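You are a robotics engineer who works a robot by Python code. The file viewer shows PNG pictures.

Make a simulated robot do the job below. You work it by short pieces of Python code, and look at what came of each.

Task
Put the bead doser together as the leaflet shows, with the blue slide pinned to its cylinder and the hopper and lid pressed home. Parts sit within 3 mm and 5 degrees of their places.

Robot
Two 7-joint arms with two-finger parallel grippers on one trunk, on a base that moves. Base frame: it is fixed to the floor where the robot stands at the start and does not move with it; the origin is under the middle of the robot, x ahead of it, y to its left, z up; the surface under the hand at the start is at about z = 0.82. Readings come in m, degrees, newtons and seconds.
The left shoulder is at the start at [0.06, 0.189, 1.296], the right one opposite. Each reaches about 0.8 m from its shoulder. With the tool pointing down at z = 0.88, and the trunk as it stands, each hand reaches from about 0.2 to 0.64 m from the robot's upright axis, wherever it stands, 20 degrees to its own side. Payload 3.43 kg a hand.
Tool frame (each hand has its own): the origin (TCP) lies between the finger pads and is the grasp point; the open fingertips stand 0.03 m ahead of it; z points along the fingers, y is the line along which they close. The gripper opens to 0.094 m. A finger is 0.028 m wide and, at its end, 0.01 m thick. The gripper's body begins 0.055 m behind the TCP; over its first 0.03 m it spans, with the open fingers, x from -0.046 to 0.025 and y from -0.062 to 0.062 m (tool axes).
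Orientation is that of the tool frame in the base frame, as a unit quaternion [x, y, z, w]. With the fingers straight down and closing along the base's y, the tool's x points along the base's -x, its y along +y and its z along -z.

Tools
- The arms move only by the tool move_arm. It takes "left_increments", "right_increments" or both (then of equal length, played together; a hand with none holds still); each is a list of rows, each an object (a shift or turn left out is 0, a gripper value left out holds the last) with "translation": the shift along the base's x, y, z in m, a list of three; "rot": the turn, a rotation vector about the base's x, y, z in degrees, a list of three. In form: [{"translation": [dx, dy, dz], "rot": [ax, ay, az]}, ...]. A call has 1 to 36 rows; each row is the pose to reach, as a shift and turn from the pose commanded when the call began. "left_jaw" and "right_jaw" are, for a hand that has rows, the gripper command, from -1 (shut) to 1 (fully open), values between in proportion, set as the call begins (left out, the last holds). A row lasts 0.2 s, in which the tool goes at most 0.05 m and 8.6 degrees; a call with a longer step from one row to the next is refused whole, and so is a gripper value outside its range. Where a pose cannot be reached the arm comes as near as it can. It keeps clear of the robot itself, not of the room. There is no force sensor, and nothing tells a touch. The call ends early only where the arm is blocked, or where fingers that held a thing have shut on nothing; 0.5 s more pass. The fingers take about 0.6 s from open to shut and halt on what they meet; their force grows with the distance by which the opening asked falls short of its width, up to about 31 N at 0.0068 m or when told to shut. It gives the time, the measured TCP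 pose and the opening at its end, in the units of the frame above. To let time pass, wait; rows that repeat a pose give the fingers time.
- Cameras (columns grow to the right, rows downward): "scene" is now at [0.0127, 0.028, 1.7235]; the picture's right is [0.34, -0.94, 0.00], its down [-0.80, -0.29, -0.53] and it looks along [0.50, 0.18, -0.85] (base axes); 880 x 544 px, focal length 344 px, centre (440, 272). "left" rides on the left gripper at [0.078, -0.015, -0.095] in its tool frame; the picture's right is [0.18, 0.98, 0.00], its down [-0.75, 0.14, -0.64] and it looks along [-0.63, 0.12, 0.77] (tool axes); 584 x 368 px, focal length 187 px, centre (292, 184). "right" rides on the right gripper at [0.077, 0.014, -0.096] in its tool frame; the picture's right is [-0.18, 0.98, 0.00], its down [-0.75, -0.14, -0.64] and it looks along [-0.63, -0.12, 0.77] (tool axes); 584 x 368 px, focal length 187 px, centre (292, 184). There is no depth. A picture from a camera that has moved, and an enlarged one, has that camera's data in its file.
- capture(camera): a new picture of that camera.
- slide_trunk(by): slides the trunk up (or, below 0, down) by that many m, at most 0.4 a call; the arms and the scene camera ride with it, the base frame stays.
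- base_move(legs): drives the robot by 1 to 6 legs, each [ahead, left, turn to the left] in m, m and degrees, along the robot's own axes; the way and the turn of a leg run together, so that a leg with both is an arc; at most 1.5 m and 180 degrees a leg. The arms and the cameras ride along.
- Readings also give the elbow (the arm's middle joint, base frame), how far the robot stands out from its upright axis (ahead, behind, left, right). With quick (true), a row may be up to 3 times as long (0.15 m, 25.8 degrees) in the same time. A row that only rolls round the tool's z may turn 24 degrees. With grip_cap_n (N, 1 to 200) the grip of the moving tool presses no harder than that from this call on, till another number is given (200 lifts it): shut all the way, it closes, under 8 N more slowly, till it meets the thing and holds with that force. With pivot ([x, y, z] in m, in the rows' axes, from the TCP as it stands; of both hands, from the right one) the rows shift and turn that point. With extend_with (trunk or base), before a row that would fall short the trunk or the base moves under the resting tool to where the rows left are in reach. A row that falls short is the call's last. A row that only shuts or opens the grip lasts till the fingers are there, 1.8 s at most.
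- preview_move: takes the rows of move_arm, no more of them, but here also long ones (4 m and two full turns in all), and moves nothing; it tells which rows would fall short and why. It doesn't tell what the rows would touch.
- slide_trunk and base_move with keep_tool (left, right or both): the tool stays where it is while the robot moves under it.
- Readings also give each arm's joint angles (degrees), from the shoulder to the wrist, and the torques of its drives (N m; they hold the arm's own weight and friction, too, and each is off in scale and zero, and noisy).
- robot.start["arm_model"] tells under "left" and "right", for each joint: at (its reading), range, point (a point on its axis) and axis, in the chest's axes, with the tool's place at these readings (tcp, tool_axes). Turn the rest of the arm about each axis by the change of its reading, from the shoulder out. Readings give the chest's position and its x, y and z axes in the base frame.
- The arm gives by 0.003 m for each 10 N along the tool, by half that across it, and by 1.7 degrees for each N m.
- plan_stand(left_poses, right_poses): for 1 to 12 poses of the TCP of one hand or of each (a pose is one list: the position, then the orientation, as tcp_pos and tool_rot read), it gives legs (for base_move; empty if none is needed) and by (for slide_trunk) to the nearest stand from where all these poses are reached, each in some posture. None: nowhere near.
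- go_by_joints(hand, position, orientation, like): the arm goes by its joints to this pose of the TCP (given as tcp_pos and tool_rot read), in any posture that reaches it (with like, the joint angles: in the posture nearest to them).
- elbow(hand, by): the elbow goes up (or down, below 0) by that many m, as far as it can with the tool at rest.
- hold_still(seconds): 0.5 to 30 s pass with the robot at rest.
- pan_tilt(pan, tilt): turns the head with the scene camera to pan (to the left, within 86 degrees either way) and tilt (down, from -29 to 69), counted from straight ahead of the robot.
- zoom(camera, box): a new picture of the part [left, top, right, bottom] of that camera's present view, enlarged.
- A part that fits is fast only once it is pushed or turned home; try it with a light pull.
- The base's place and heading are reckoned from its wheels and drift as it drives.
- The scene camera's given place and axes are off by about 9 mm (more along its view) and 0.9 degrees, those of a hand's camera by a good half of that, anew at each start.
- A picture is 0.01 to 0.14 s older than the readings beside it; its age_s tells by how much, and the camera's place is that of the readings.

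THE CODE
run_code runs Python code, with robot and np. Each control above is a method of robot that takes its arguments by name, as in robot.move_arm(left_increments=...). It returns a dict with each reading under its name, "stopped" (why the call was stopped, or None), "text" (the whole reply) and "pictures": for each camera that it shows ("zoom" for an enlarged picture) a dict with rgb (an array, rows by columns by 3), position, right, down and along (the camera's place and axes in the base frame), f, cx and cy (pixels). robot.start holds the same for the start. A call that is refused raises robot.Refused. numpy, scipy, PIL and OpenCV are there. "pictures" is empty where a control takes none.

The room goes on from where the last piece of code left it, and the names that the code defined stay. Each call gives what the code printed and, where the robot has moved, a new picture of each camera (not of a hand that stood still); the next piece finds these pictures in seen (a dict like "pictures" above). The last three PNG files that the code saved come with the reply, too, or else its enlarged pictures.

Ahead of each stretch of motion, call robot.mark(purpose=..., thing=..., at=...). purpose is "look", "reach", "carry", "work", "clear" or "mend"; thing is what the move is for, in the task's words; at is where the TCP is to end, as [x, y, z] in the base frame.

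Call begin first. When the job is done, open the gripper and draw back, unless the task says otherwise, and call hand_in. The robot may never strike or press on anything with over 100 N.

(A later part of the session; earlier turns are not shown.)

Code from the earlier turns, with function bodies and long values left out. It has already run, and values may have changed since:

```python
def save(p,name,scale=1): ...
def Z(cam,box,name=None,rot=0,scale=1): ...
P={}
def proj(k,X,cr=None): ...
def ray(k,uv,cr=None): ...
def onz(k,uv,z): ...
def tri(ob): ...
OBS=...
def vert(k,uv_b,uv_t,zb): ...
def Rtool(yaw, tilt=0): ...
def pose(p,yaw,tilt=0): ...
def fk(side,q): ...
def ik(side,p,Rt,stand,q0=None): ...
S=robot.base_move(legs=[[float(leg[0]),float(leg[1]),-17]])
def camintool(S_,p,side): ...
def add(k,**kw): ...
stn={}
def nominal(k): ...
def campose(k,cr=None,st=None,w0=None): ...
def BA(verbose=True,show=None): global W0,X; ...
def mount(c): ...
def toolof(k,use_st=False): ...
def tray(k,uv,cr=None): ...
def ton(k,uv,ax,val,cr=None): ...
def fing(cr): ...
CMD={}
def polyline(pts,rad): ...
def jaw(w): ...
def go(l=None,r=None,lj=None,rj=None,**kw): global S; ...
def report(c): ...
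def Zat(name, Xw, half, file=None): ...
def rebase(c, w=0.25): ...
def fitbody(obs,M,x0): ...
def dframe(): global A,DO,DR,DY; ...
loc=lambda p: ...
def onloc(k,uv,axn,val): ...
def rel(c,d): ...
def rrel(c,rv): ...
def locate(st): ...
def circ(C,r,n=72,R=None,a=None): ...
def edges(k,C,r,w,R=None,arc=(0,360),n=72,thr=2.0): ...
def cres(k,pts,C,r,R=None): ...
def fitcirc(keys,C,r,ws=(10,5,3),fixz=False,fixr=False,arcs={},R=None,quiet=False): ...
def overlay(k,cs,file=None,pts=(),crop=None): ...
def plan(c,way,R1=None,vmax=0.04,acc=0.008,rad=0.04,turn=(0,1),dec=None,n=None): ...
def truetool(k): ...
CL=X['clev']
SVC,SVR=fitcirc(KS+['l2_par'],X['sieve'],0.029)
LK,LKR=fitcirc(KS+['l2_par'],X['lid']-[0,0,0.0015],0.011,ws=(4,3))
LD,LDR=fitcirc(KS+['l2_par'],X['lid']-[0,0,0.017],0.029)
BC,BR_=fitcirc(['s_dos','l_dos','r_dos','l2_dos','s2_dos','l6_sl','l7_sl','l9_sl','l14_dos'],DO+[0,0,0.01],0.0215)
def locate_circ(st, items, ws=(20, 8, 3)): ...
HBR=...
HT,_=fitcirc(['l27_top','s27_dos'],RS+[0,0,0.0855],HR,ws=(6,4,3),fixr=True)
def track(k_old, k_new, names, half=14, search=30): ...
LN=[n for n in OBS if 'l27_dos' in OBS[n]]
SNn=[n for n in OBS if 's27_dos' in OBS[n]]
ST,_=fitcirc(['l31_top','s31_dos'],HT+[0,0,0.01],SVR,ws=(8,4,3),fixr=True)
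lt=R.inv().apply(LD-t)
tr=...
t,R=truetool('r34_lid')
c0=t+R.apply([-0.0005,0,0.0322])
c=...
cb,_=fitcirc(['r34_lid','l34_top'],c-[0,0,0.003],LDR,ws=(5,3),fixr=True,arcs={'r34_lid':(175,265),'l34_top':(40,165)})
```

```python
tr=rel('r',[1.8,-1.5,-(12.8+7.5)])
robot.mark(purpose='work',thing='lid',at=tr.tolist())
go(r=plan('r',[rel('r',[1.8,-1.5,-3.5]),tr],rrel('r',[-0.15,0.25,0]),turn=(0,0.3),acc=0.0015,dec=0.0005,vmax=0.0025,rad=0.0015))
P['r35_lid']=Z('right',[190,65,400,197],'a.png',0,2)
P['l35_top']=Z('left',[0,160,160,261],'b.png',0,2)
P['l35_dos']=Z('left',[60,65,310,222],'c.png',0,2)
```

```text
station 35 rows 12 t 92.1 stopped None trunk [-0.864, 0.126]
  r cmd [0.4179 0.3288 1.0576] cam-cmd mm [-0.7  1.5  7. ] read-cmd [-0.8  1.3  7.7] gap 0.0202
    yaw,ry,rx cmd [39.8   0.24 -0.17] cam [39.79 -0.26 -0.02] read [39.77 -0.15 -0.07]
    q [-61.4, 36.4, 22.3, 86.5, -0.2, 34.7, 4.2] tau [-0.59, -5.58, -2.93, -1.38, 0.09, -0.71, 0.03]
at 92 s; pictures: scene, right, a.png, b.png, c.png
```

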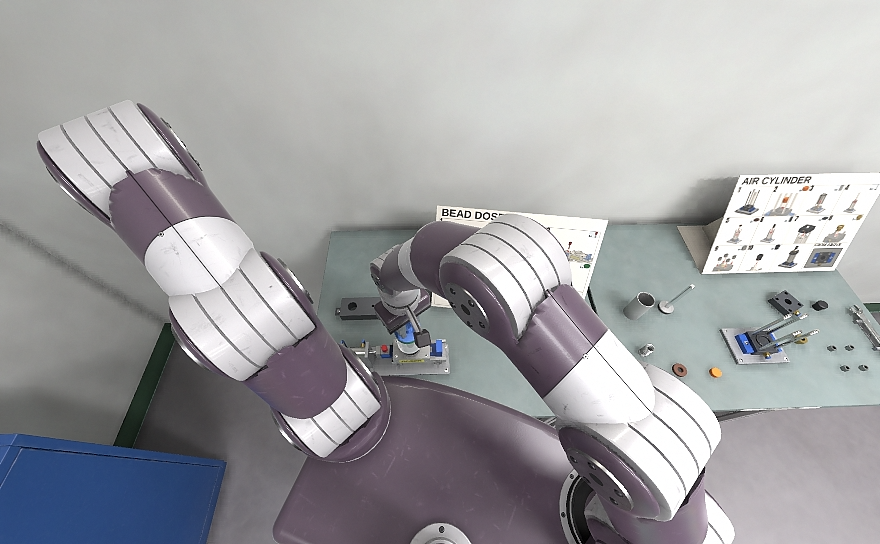

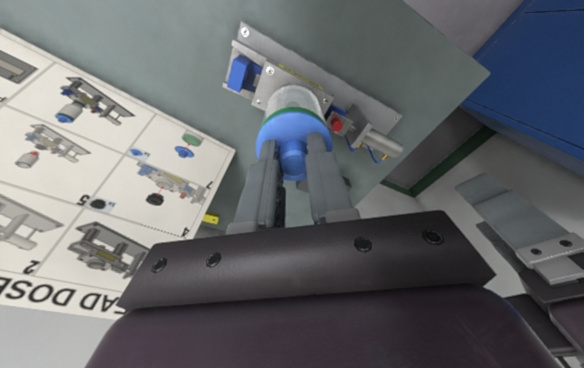

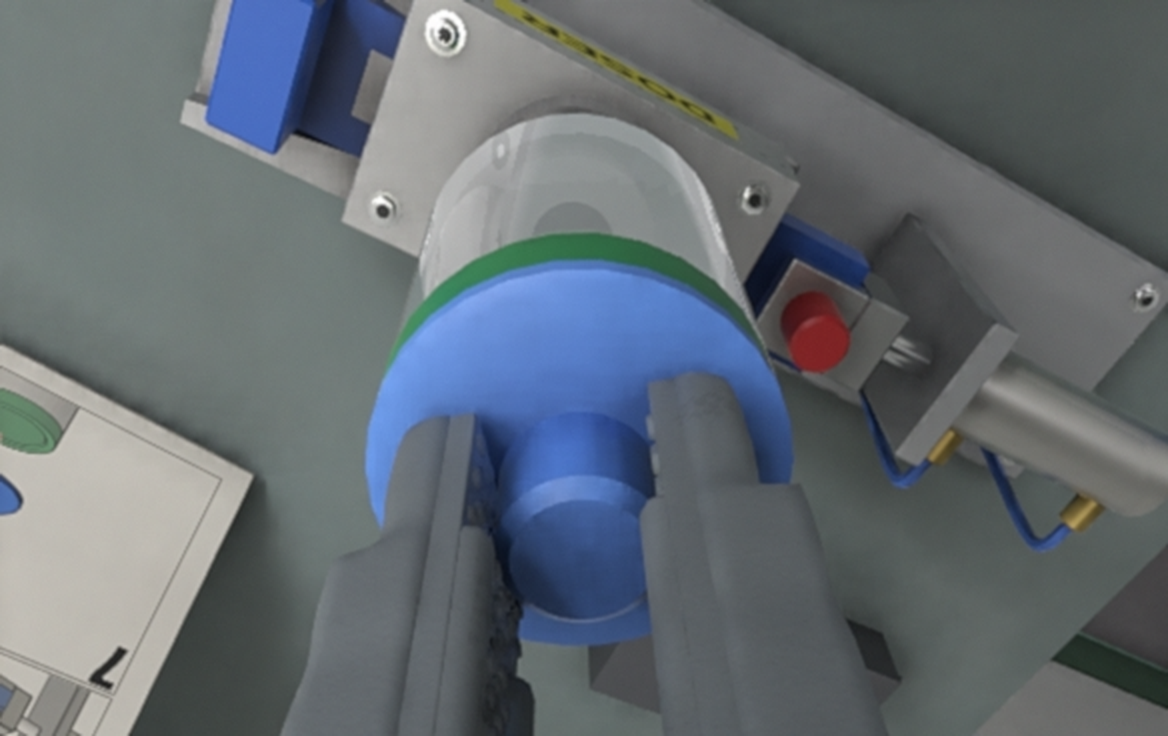

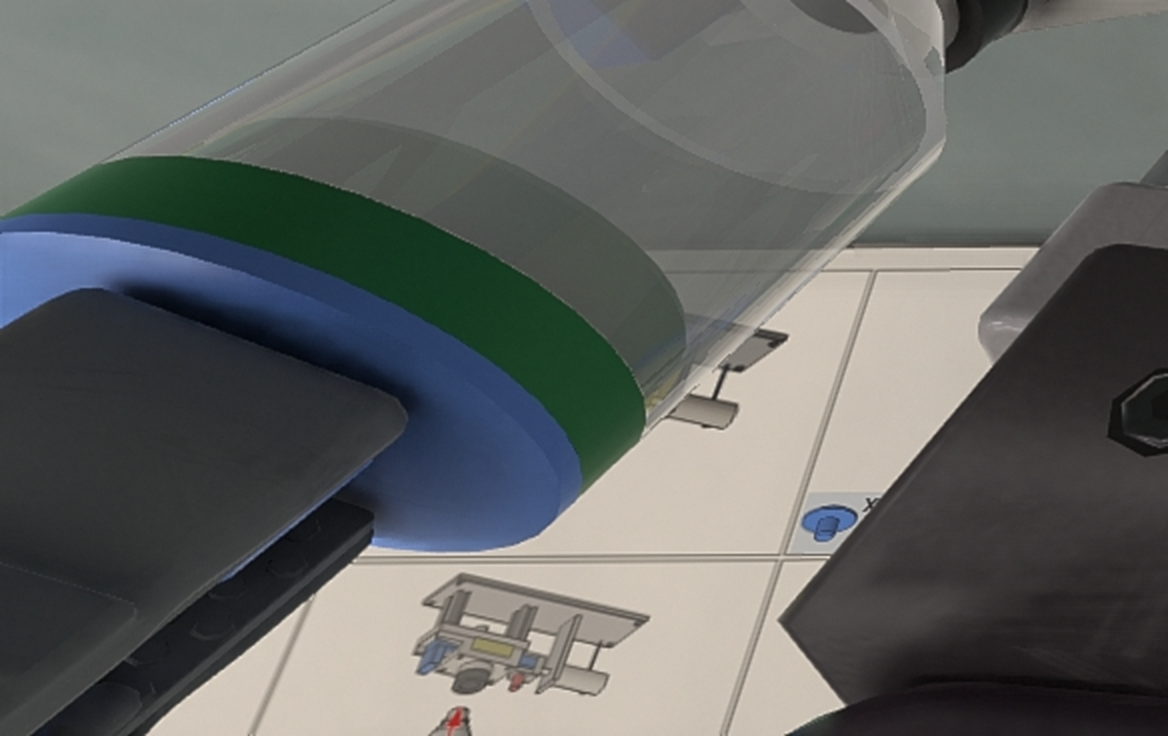

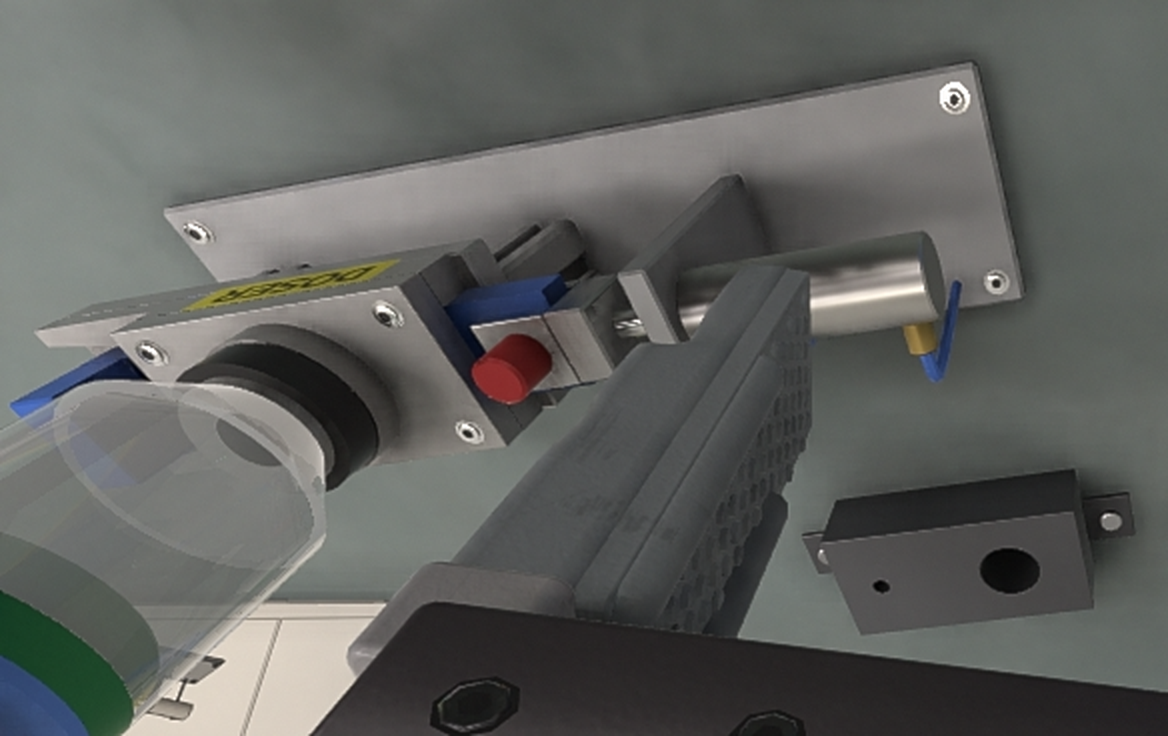

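```python
tr=rel('r',[-0.4,0.4,7.3+2.5])
robot.mark(purpose='work',thing='lid',at=tr.tolist())
go(r=plan('r',[tr],acc=0.003,dec=0.001))
P['r36_lid']=Z('right',[190,65,400,197],'a.png',0,2)
P['l36_top']=Z('left',[0,160,160,261],'b.png',0,2)
P['l36_dos']=Z('left',[60,65,310,222],'c.png',0,2)
```

```text
station 36 rows 6 t 93.5 stopped None trunk [-0.864, 0.126]
  r cmd [0.4175 0.3292 1.0674] cam-cmd mm [-0.8 -0.2  1. ] read-cmd [-1.1  1.3  1. ] gap 0.0202
    yaw,ry,rx cmd [39.8   0.24 -0.17] cam [39.73  0.31 -0.04] read [39.62  0.32 -0.12]
    q [-61.3, 35.8, 22.2, 86.9, 0.3, 35.2, 3.5] tau [-0.03, -10.4, -6.38, -3.09, -0.1, 0.16, 0.05]
at 94 s; pictures: scene, a.png, b.png, c.png
```

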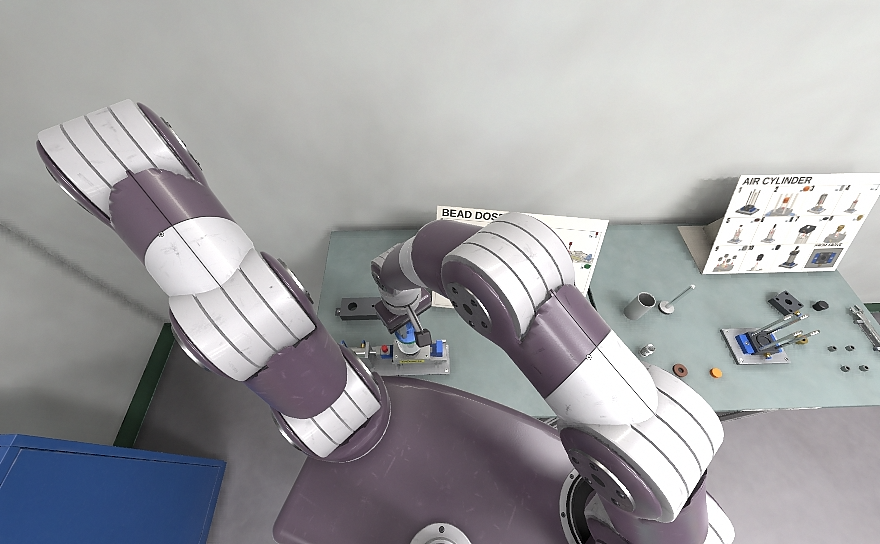

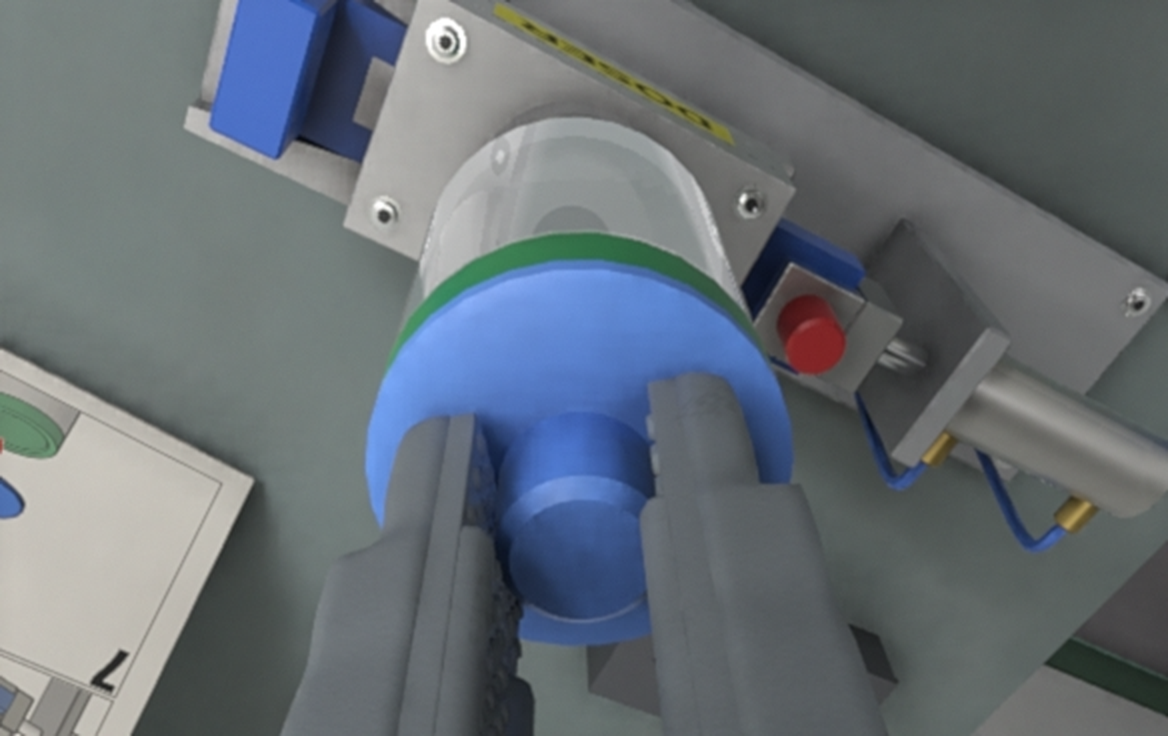

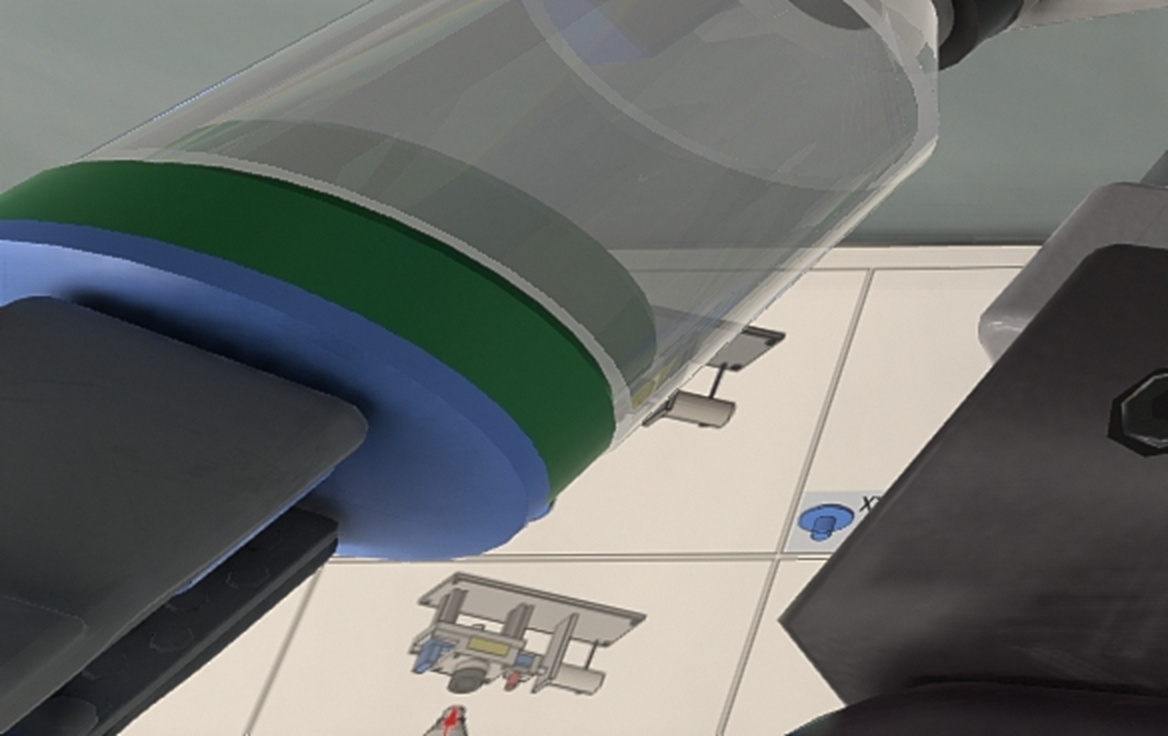

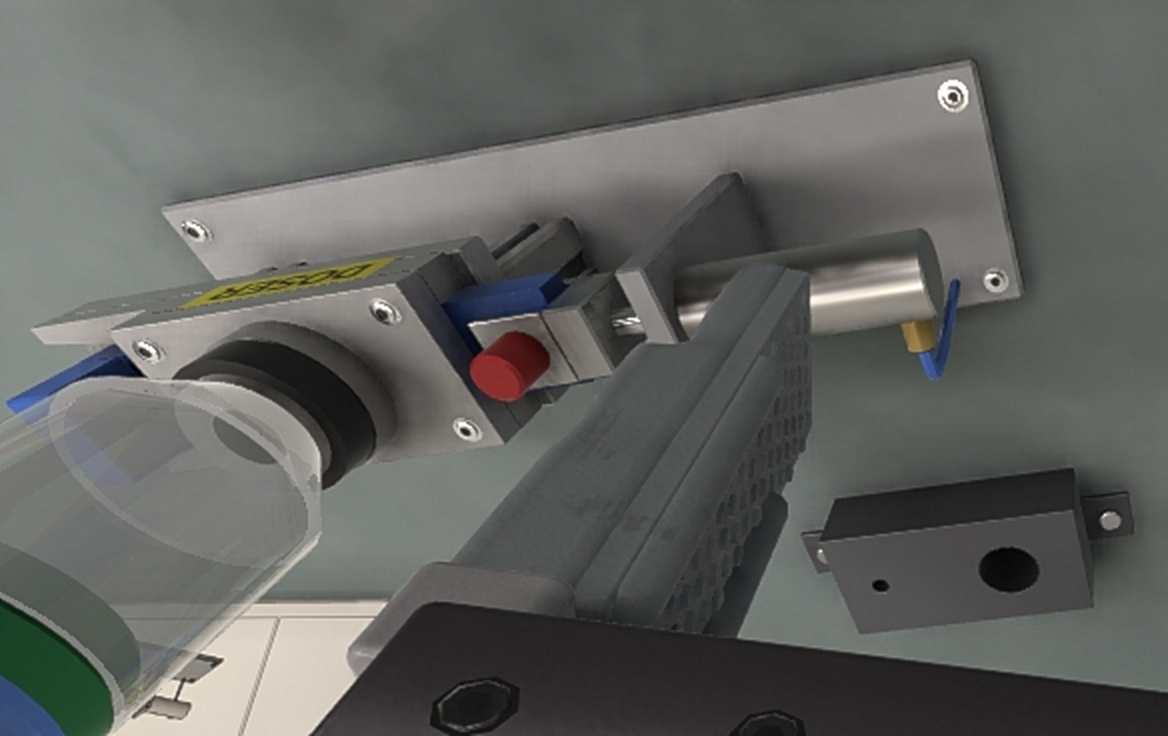

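```python
zs=[-1.5,-4,-7,-10,-12.5,-14,-14,-11.5,-7.5,-4.8,-4]
robot.mark(purpose='work',thing='lid',at=rel('r',[0,0,zs[-1]]).tolist())
go(r=[dict(translation=[0,0,z/1000]) for z in zs])
P['l37_top']=Z('left',[0,160,160,261],'b.png',0,2)
```

```text
station 37 rows 11 t 96.2 stopped None trunk [-0.864, 0.126]
  r cmd [0.4175 0.3292 1.0634] cam-cmd mm [1.2 1.6 1.7] read-cmd [-1.4  0.2  2.5] gap 0.0202
    yaw,ry,rx cmd [39.8   0.24 -0.17] cam [39.81  0.14  0.08] read [39.77  0.19  0.18]
    q [-61.2, 36.0, 22.4, 86.8, 0.4, 34.6, 3.4] tau [-0.24, -8.76, -5.53, -2.17, -0.07, 0.41, 0.01]
at 96 s; pictures: scene, b.png
```

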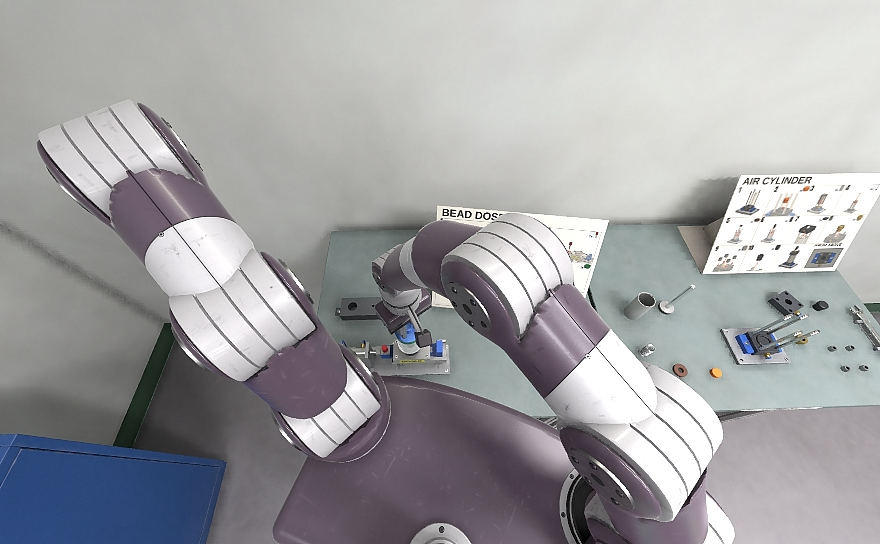

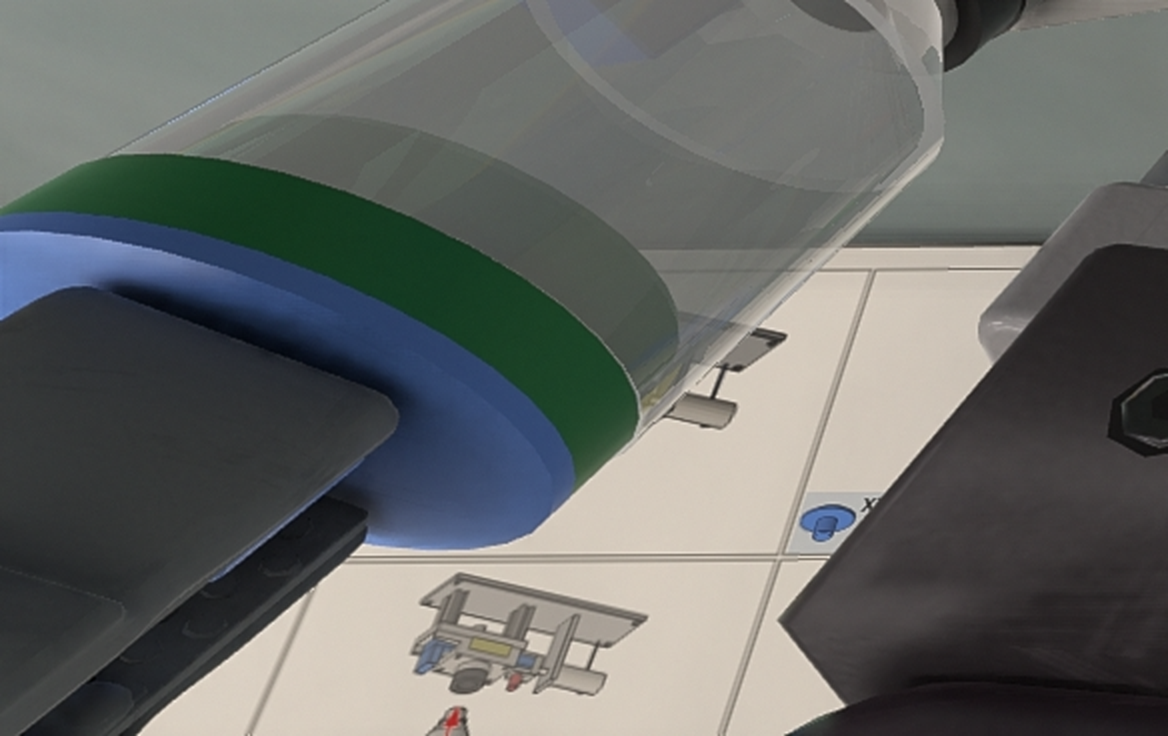

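```python
p0=CMD['r'][0]; tr=np.array([0.41,0.16,1.13])
rr=plan('r',[p0+[0,0,0.065],tr],rad=0.03,acc=0.007,dec=0.006)
rr=[dict(translation=[0,0,0.002])]*2+[r for r in rr if r['translation'][2]>0.002]
pv=robot.preview_move(right_increments=rr)['text']; print(len(rr),pv)
if 'every row is in reach' in pv:
    robot.mark(purpose='clear',thing='lid',at=tr.tolist())
    go(r=rr,rj=1)
    P['l38_top']=Z('left',[0,160,160,261]); P['l38_dos']=Z('left',[60,65,310,222])
    P['l38_w']=Z('left',[0,95,240,246],'a.png',0,2)
    Zat('r38_dos',BC+[0,0,0.05],130,'b.png')
    P['s38_dos']=Z('scene',[355,310,459,374],'c.png',0,1.6)
```

```text
14 every row is in reach
station 38 rows 14 t 99.4 stopped None trunk [-0.864, 0.126]
  r cmd [0.41 0.16 1.13] cam-cmd mm [-0.6  0.8 -0.1] read-cmd [ 0.6 -0.5 -0.1] gap 0.0937
    yaw,ry,rx cmd [39.8   0.24 -0.17] cam [39.85  0.25  0.06] read [39.88  0.25  0.03]
    q [-40.4, 12.9, 25.8, 110.5, 0.1, 30.9, -17.3] tau [-0.53, -7.35, -5.29, -2.82, -0.12, 0.13, 0.04]
at 99 s; pictures: scene, right, a.png, b.png, c.png
```

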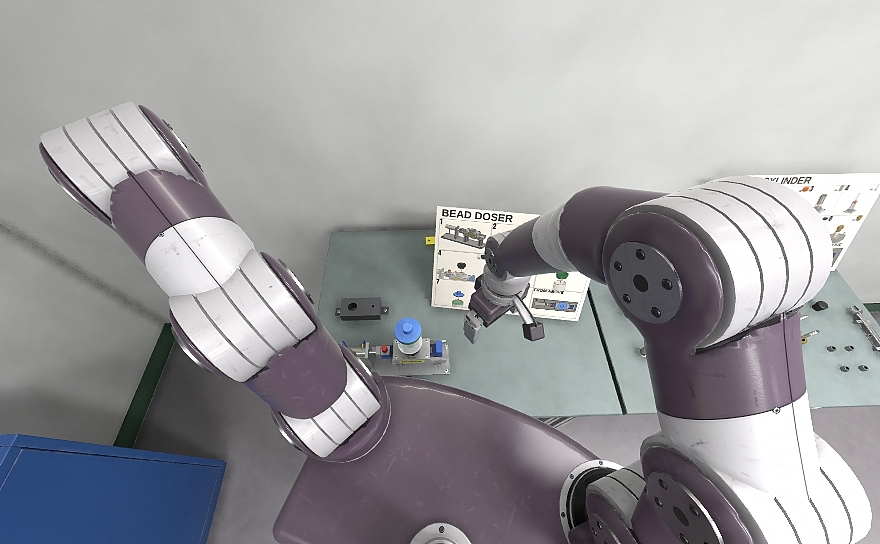

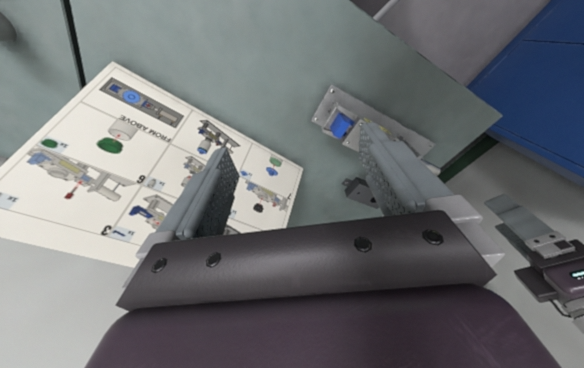

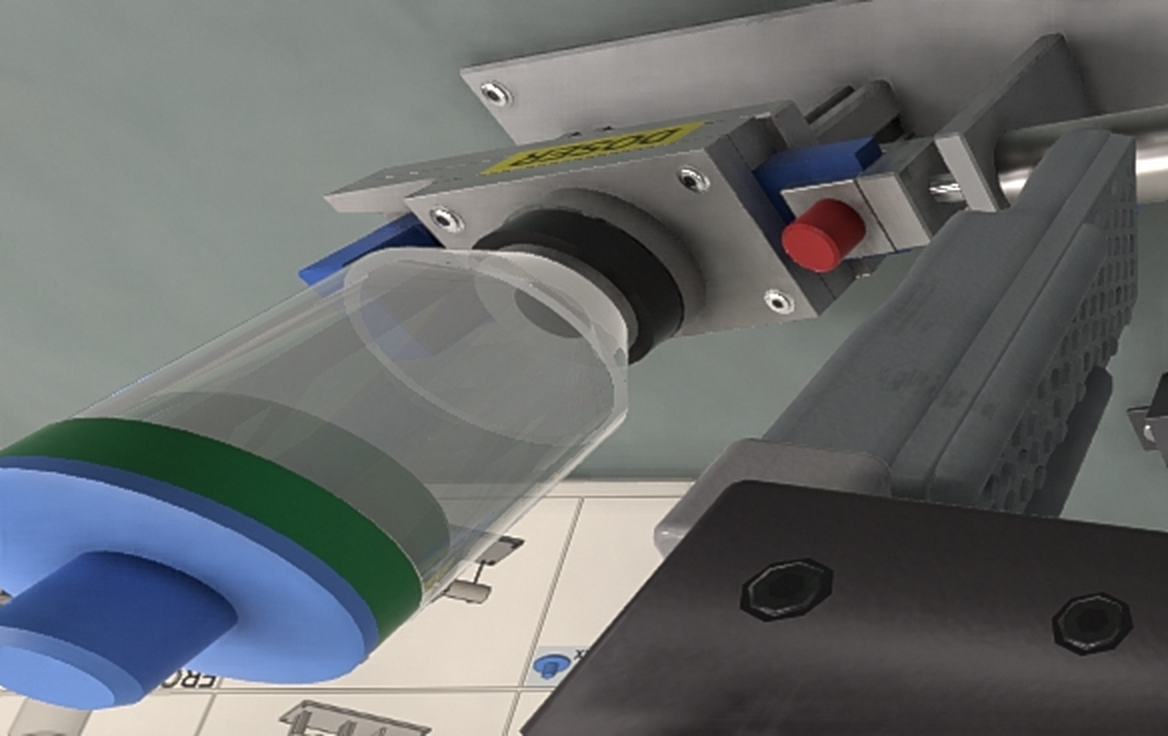

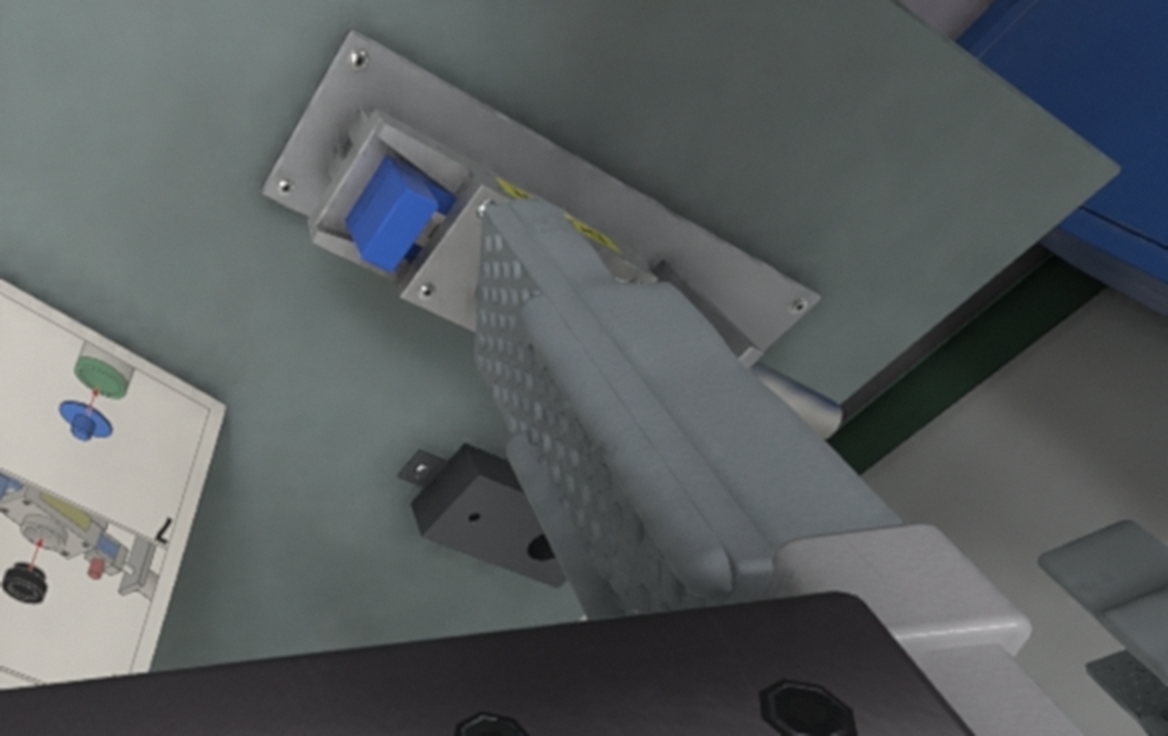

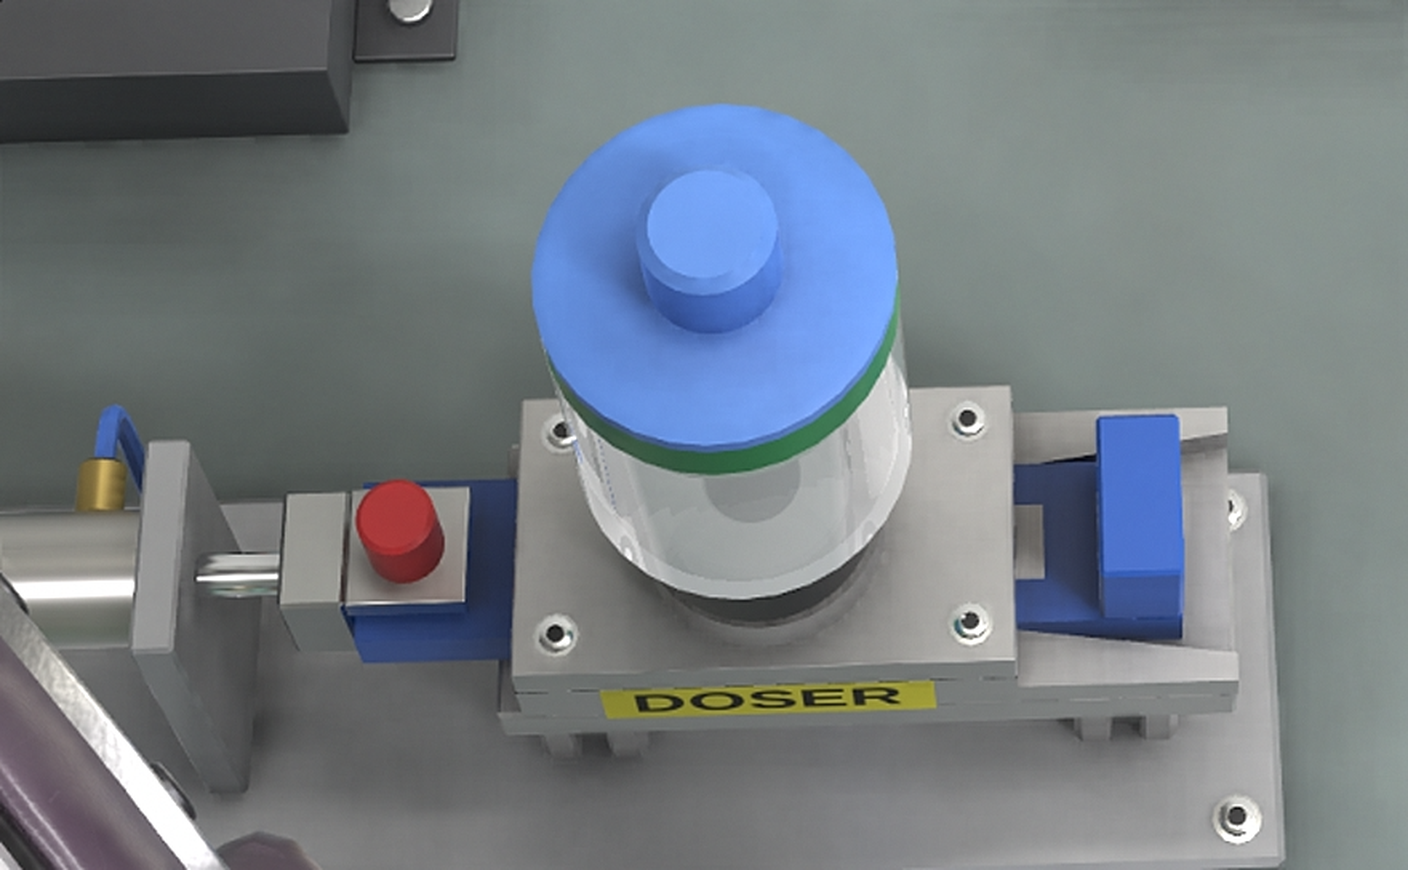

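```python
track('l27_dos','l38_dos',LN); locate('l38'); track('s27_dos','s38_dos',SNn); locate('s38')
c,_=fitcirc(['l38_top','s38_dos'],BC+[0,0,0.1105],LDR,ws=(8,4,3),fixr=True); print('lid top (want 0,0,110.5)',loc(c)-loc(BC))
c,_=fitcirc(['l38_top','s38_dos'],BC+[0,0,0.0975],SVR,ws=(8,4,3),fixr=True,arcs={'l38_top':(40,170),'s38_dos':(130,280)}); print('sieve underside (97.5)',loc(c)-loc(BC))
c,_=fitcirc(['l38_w','s38_dos'],BC+[0,0,0.0364],HBR,ws=(5,3),fixr=True,arcs={'l38_w':(40,190),'s38_dos':(130,280)}); print('hopper lower edge (36.4)',loc(c)-loc(BC))
c,_=fitcirc(['l38_w','s38_dos'],CL+[0,0,0.0153],0.007,ws=(5,3)); print('pin top (15.3)',loc(c)-loc(CL))
print('slide tip (75.1)',onloc('l38_w',(882,154),2,-10.7))
```

```text
l38 [0.45 0.44 0.51] [ 0.02 -0.03  0.04] rms 0.89
s38 [0.06 0.33 0.22] [ 0.01  0.01 -0.07] rms 0.59
circle [0.4161 0.3303 1.0317] r 29.01 {'l38_top': (43, 0.3), 's38_dos': (70, 0.5)}
lid top (want 0,0,110.5) [ -0.7   0.2 110.6]
circle [0.4161 0.3303 1.0187] r 28.97 {'l38_top': (72, 0.3), 's38_dos': (68, 0.3)}
sieve underside (97.5) [-0.7  0.2 97.5]
circle [0.4166 0.3306 0.9575] r 29.01 {'l38_w': (61, 0.5), 's38_dos': (70, 0.3)}
hopper lower edge (36.4) [-0.2  0.5 36.3]
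circle [0.4122 0.3951 0.9229] r 7.01 {'l38_w': (68, 0.8), 's38_dos': (68, 0.3)}
pin top (15.3) [-0.2  0.2 15.1]
slide tip (75.1) [-13.6  82.5 -10.7]
at 99 s; pictures: none, as the robot has not moved
```

```python
W=lambda x,y,z:DO+DR.apply(np.array([x,y,z])/1000)
pts=[W(-15,75.1,-10.7),W(-15,75.1,-22.7),W(15,75.1,-10.7)]
Zat('l38_tip',pts[0],40)
overlay('l38_tip',[],'a.png',pts=pts)
print(onloc('s38_dos',(363,662),2,-22.7),onloc('s38_dos',(365,482),2,-10.7),'tail (-75)',onloc('s38_dos',(1183,637),2,-22.7))
```

```text
[-15.   74.9 -22.7] [ 15.   74.5 -10.7] tail (-75) [-15.4 -75.3 -22.7]
at 99 s; pictures: a.png
```

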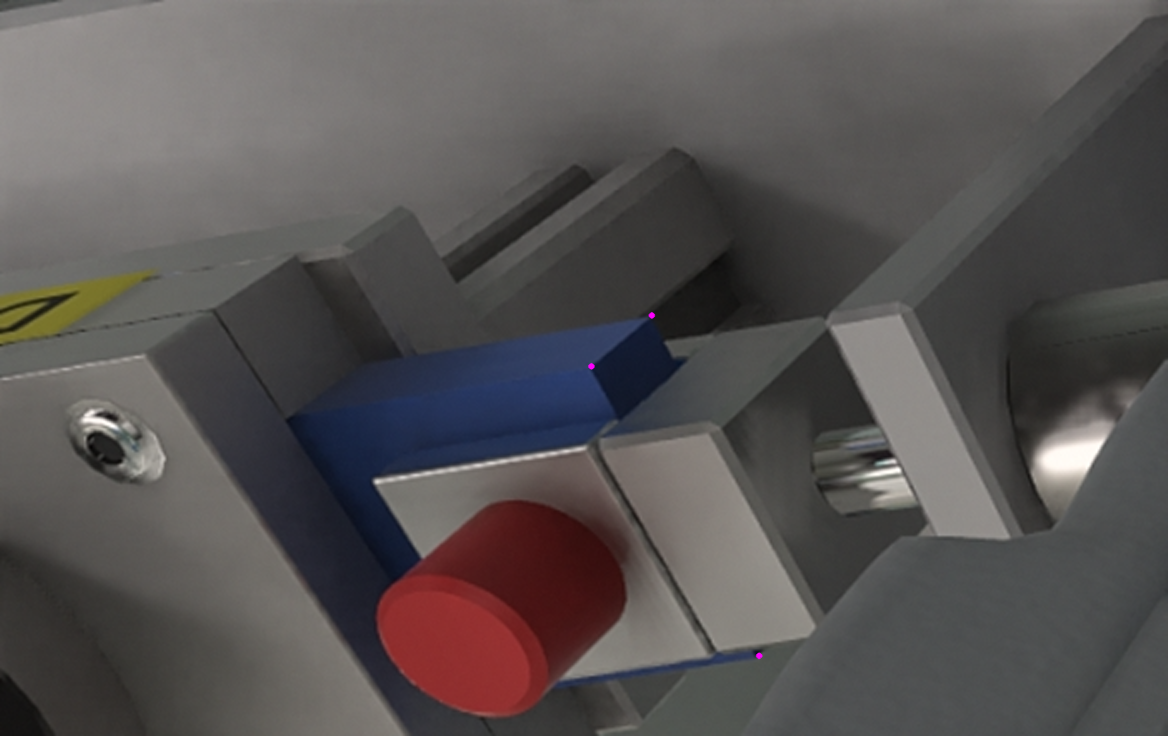

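Request:
hand_in()

```text
Handed in.
```

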